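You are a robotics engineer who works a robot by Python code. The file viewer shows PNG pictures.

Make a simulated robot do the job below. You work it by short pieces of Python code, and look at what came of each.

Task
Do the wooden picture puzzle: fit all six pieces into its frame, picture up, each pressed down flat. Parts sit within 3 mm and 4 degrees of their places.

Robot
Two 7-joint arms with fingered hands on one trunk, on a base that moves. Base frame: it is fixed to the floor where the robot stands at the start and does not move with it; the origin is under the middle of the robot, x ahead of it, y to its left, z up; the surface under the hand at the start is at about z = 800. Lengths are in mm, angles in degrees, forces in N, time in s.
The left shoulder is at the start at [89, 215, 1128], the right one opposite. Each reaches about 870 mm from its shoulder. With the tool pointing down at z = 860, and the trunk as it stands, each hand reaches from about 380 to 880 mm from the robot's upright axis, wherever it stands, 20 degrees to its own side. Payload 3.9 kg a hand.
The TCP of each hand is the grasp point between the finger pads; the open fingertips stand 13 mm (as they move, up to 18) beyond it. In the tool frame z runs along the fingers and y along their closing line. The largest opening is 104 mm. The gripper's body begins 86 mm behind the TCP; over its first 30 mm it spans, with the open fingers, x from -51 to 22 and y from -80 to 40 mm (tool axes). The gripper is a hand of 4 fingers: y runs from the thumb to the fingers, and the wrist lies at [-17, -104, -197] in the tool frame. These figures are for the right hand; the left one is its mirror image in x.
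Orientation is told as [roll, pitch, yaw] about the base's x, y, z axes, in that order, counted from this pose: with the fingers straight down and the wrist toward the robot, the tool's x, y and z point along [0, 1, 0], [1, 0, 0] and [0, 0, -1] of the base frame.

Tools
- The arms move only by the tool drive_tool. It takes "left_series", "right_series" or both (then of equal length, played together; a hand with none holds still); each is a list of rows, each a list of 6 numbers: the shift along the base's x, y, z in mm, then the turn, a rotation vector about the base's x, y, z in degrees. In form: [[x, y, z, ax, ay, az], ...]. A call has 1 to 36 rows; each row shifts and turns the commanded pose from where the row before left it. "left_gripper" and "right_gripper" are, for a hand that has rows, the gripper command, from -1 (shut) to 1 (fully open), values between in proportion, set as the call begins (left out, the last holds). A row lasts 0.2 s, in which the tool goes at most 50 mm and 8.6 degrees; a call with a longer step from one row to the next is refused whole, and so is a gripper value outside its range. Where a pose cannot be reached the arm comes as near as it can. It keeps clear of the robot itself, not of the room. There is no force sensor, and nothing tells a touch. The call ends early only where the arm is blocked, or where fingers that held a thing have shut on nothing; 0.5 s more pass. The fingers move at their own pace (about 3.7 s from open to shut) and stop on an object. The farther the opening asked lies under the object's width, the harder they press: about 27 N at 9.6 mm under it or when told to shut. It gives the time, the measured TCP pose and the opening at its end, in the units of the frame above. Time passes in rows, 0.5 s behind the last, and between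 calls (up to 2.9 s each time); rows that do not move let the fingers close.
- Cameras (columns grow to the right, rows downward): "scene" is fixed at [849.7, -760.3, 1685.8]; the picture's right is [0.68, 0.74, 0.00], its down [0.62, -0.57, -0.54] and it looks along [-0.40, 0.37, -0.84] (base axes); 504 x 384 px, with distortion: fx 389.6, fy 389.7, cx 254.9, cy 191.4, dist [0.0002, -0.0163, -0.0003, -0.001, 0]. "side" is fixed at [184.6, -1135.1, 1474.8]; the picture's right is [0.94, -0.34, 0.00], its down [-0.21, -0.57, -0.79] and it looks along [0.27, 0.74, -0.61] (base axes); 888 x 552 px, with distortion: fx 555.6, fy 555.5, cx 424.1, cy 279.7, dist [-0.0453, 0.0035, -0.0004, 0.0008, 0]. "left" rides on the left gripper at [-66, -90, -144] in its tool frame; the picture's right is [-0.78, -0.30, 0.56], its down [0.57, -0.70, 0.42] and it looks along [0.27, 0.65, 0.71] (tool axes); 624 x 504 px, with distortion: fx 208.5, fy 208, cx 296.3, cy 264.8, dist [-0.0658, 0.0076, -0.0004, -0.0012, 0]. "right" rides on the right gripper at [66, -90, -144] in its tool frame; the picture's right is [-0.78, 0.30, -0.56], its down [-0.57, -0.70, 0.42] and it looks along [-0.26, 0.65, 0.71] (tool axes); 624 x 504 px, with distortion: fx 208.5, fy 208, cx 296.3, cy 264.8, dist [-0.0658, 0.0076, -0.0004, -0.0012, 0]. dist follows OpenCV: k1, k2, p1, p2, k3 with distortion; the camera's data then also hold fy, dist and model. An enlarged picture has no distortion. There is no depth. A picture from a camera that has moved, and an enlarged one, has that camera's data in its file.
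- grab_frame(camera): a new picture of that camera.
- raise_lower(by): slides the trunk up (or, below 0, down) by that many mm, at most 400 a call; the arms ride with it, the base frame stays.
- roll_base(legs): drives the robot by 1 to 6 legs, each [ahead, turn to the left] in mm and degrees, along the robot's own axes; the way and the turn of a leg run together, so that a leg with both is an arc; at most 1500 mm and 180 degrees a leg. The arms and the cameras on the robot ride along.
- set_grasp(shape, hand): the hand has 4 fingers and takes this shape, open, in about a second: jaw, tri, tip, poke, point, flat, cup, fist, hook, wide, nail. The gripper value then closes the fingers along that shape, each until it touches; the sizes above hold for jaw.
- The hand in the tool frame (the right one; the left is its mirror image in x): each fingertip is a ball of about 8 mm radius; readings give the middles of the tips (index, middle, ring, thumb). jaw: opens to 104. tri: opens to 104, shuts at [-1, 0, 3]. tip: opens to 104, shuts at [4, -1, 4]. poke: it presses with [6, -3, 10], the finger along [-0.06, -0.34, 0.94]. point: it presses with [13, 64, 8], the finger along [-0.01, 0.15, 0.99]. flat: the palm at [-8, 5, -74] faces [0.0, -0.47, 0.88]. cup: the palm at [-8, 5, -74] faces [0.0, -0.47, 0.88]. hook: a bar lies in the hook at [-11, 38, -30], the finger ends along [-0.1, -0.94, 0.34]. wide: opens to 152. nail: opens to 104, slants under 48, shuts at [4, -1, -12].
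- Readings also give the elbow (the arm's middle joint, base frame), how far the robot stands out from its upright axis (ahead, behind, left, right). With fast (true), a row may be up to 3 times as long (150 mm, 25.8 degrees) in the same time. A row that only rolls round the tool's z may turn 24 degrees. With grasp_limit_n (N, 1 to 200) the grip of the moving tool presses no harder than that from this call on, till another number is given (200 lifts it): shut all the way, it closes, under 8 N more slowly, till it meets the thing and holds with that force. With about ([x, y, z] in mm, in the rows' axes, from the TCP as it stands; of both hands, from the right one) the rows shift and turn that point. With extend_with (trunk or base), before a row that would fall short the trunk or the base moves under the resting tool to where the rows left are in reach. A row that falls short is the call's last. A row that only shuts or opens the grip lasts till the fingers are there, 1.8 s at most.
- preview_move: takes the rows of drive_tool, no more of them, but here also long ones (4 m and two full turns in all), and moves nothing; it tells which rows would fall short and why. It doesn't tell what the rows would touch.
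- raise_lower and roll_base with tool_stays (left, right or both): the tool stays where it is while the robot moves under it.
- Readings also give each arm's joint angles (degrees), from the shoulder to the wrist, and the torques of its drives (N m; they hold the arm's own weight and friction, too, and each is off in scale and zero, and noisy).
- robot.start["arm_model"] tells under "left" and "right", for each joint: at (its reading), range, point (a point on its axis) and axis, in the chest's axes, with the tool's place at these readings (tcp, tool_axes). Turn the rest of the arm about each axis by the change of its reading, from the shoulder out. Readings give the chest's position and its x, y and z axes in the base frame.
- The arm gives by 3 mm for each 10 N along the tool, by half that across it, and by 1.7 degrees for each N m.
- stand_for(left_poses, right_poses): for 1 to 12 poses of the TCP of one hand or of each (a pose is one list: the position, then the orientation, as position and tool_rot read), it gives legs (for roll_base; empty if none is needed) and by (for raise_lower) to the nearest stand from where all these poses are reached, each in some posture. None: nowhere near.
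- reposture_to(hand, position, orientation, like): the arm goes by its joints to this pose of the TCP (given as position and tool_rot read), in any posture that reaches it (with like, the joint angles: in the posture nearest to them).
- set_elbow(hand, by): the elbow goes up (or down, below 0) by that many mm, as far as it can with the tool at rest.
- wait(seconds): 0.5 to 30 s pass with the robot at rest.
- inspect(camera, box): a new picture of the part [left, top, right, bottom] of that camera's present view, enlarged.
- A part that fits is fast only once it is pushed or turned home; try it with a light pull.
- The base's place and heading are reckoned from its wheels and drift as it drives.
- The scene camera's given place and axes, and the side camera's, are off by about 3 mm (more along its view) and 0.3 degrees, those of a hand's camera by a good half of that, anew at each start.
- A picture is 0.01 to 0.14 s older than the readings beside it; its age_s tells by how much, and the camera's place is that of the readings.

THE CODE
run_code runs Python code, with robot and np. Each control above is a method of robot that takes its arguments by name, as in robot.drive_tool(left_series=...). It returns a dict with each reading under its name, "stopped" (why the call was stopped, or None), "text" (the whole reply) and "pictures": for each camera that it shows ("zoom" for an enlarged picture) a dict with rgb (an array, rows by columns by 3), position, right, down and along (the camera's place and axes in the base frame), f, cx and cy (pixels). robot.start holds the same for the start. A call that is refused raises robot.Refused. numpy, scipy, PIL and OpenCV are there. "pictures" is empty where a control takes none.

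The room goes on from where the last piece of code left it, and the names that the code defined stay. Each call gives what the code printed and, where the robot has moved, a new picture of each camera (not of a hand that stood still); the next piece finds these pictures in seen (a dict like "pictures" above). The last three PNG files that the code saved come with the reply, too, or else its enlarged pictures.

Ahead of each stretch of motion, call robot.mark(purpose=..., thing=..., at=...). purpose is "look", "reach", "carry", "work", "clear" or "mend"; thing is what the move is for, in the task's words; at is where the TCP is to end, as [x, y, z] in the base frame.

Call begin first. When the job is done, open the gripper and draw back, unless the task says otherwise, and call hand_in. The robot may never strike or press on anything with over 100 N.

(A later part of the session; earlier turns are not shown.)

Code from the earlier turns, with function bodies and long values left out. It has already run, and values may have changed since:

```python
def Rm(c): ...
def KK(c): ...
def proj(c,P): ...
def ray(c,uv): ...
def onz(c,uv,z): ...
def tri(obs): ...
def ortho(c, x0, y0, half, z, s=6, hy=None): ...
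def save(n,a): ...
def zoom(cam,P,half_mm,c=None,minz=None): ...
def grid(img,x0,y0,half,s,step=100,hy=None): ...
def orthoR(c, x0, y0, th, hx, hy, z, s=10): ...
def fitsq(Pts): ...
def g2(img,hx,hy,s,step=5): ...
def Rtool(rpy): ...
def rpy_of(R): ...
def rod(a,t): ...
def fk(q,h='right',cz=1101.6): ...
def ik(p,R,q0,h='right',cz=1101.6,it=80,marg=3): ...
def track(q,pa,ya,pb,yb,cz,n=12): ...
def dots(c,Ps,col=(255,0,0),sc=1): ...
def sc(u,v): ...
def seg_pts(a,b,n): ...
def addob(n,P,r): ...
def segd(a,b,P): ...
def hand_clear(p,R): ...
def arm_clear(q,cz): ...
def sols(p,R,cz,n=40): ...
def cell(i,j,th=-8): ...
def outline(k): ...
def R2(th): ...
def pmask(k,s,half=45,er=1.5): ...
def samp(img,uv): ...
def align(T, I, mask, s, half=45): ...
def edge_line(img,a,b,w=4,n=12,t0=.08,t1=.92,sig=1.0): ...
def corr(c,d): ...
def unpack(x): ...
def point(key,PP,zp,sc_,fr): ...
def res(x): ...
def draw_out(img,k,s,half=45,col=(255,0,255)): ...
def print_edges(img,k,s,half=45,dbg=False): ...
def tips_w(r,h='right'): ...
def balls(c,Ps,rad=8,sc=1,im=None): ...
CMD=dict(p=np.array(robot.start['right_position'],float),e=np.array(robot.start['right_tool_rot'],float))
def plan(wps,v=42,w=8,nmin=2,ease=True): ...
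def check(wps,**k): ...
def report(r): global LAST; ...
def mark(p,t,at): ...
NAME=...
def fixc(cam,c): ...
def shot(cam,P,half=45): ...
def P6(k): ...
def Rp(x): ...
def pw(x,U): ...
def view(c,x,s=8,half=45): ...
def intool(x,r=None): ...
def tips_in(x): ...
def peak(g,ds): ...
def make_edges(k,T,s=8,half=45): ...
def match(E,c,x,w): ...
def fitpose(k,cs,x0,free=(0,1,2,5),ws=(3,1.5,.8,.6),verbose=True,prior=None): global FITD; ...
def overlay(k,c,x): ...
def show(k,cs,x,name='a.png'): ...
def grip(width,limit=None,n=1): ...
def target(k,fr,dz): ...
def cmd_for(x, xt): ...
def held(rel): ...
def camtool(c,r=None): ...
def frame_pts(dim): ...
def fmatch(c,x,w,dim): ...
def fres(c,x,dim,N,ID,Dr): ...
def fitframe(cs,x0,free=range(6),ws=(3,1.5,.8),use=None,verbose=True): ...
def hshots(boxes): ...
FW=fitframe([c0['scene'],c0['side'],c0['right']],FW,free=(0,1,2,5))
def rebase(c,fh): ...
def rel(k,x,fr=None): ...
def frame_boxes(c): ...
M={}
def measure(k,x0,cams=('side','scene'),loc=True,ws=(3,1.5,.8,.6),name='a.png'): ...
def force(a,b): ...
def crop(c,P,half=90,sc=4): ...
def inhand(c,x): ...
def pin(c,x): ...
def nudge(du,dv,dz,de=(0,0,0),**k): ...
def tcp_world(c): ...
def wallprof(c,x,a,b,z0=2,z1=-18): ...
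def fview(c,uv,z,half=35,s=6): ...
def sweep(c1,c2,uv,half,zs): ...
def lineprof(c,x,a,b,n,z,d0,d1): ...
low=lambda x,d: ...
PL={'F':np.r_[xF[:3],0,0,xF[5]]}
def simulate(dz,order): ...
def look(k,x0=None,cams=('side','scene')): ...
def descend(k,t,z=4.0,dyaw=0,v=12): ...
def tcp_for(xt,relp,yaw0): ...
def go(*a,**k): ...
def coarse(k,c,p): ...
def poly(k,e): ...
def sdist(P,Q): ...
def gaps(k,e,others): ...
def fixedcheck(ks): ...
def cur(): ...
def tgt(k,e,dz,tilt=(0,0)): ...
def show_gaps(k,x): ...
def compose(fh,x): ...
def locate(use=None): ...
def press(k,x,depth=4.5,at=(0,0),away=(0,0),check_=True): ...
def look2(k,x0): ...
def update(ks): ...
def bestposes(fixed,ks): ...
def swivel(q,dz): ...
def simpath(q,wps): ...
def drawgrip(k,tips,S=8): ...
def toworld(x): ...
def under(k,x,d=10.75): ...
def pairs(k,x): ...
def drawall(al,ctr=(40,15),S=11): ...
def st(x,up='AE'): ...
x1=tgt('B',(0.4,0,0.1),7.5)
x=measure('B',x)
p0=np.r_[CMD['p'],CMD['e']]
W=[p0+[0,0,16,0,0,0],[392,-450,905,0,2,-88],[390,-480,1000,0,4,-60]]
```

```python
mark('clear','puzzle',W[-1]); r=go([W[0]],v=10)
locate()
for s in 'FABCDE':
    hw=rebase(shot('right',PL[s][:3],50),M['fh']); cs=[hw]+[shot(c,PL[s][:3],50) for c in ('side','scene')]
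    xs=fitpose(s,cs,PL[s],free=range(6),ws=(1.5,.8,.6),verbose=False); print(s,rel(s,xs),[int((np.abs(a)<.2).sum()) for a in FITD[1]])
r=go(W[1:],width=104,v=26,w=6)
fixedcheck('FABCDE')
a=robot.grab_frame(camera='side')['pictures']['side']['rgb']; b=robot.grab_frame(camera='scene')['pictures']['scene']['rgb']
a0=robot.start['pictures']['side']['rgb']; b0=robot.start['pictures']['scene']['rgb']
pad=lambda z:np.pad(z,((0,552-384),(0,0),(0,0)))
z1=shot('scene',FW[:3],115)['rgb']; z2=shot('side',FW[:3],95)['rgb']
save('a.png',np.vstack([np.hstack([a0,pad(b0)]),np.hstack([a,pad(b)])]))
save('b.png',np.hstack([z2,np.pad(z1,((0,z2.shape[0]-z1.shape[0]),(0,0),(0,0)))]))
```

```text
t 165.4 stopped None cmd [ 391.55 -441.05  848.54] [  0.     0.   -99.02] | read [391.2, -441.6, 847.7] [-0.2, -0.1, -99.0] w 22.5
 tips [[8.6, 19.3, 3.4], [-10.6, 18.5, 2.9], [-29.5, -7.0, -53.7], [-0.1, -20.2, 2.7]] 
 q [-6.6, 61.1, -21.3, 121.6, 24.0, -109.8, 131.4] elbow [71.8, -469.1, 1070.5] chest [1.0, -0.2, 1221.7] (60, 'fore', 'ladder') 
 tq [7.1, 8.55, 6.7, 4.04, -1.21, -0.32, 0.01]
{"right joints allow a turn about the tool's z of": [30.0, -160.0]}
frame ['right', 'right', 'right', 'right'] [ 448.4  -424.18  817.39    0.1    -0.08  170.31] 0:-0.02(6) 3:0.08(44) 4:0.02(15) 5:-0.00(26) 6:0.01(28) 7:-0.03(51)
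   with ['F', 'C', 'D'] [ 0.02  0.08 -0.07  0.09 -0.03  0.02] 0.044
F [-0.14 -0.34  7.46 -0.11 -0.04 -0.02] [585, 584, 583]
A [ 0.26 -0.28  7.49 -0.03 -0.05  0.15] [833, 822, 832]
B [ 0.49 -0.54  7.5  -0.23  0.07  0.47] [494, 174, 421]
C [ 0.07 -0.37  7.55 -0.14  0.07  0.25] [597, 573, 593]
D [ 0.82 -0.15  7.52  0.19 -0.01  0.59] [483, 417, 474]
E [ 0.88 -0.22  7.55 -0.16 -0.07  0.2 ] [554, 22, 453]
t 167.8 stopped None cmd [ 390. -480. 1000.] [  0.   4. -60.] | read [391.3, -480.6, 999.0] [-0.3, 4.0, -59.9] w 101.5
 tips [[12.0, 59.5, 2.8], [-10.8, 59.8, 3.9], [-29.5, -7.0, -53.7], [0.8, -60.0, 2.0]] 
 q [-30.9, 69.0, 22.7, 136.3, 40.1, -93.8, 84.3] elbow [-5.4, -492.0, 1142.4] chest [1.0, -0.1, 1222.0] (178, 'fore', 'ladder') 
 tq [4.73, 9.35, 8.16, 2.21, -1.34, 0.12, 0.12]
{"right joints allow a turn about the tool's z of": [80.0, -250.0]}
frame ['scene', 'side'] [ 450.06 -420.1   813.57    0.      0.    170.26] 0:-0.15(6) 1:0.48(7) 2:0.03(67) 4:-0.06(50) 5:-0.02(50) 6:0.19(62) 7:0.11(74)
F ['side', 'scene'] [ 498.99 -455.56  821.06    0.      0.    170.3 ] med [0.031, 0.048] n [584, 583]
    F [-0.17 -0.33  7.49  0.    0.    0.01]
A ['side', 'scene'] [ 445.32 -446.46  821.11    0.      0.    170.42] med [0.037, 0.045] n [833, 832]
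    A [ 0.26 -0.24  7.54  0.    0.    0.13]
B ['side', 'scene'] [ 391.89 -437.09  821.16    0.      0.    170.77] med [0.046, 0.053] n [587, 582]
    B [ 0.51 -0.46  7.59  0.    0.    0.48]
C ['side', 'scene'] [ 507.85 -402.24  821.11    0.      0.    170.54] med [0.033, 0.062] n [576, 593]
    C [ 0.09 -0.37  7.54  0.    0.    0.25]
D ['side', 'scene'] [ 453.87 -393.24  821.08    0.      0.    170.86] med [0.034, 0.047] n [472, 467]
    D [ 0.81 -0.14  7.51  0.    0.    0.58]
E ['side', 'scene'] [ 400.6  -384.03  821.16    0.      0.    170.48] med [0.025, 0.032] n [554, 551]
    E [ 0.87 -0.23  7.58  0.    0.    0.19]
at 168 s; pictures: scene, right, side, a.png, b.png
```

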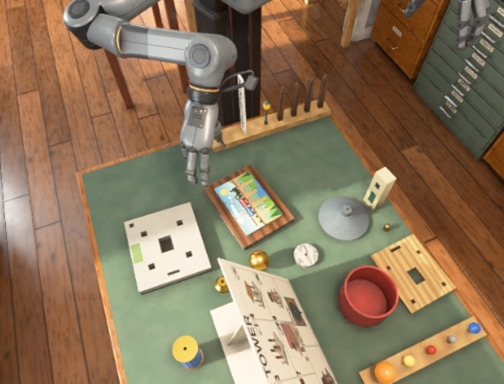

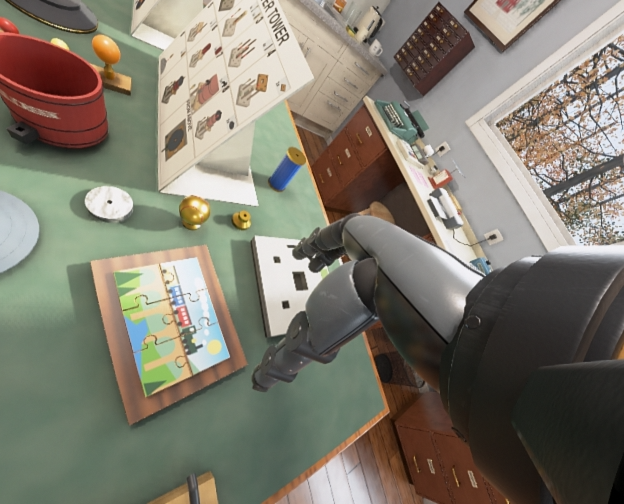

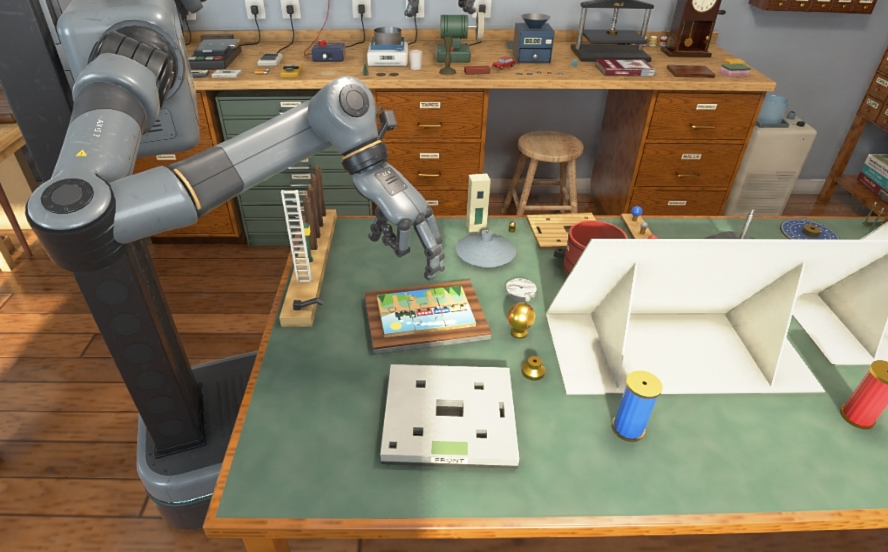

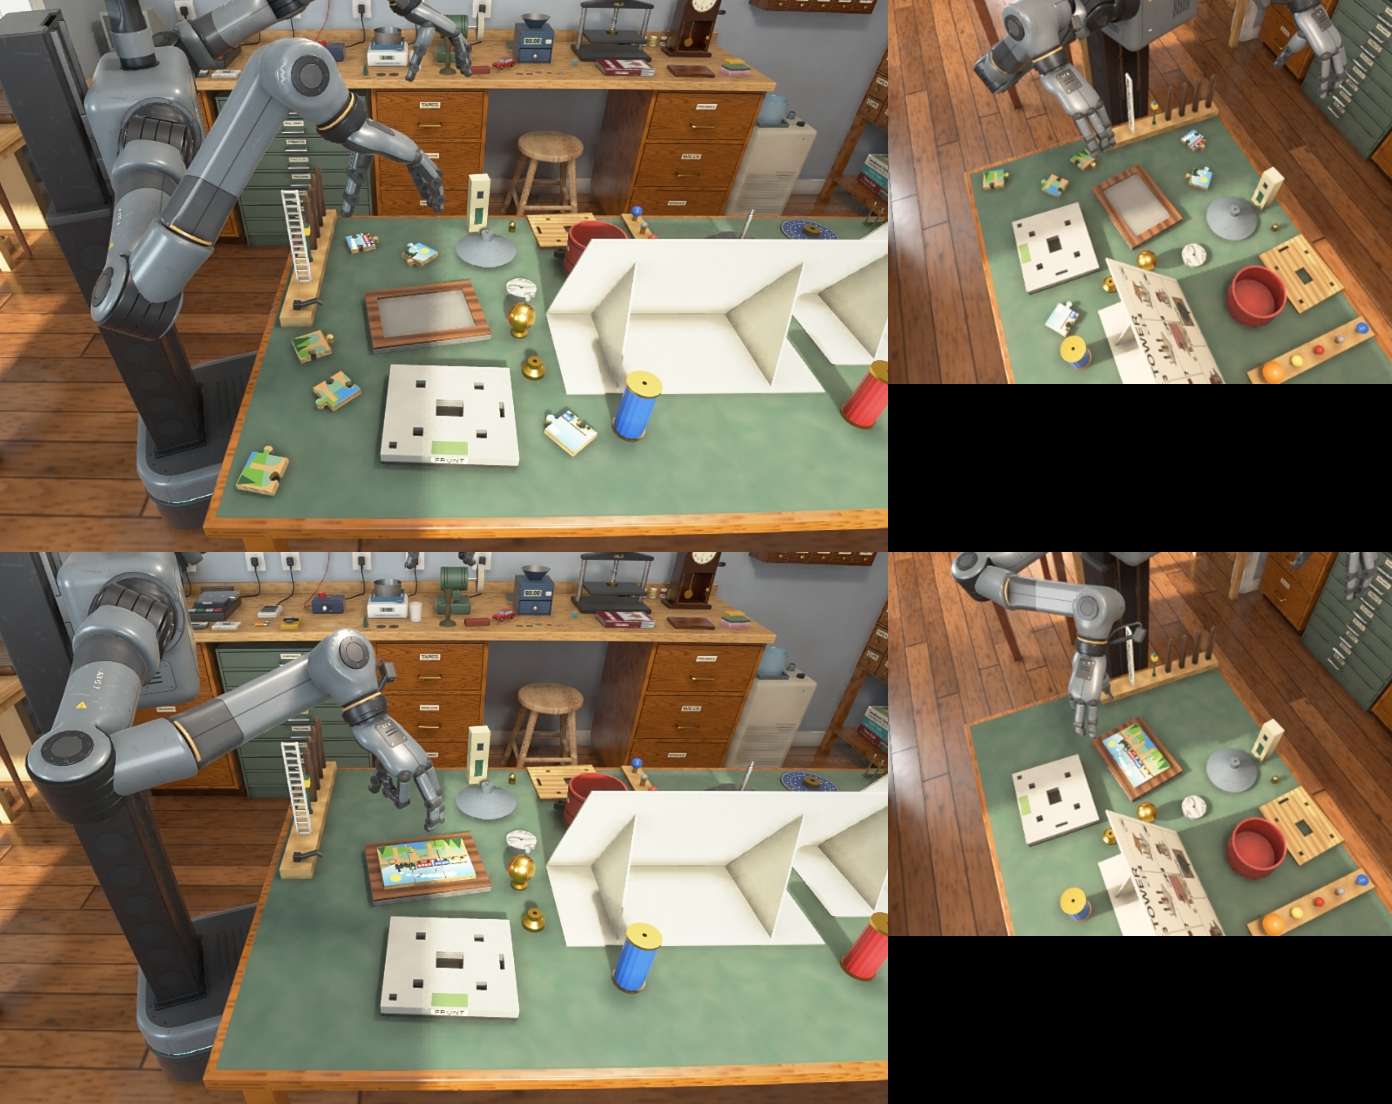

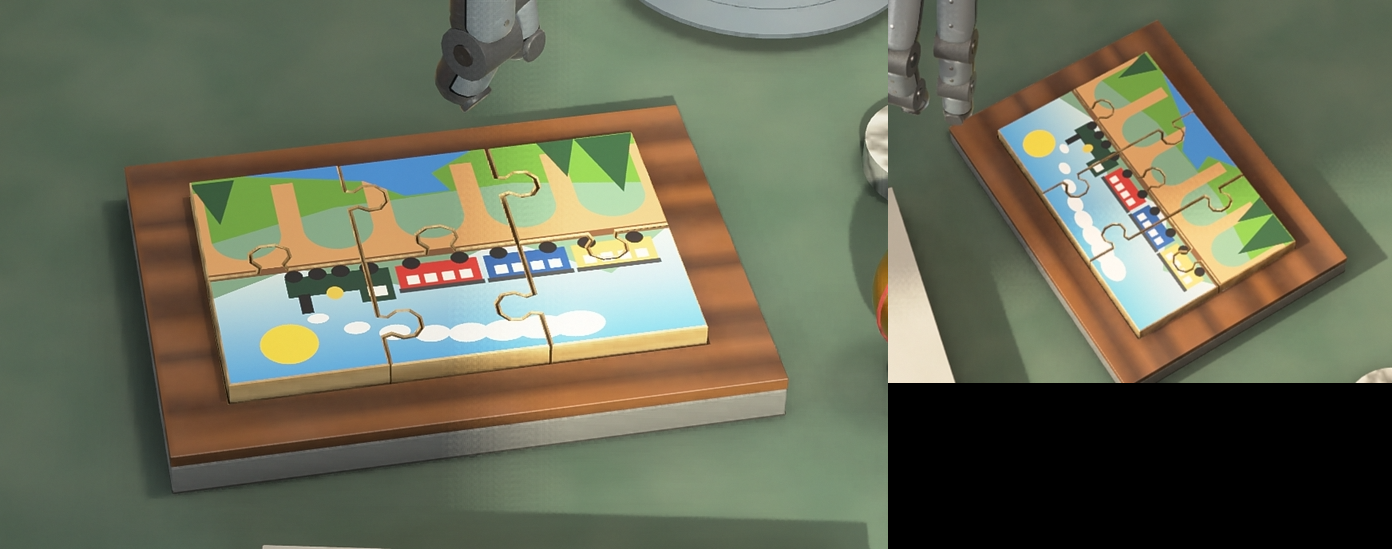

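Request:
hand_in()

```text
Handed in.
```

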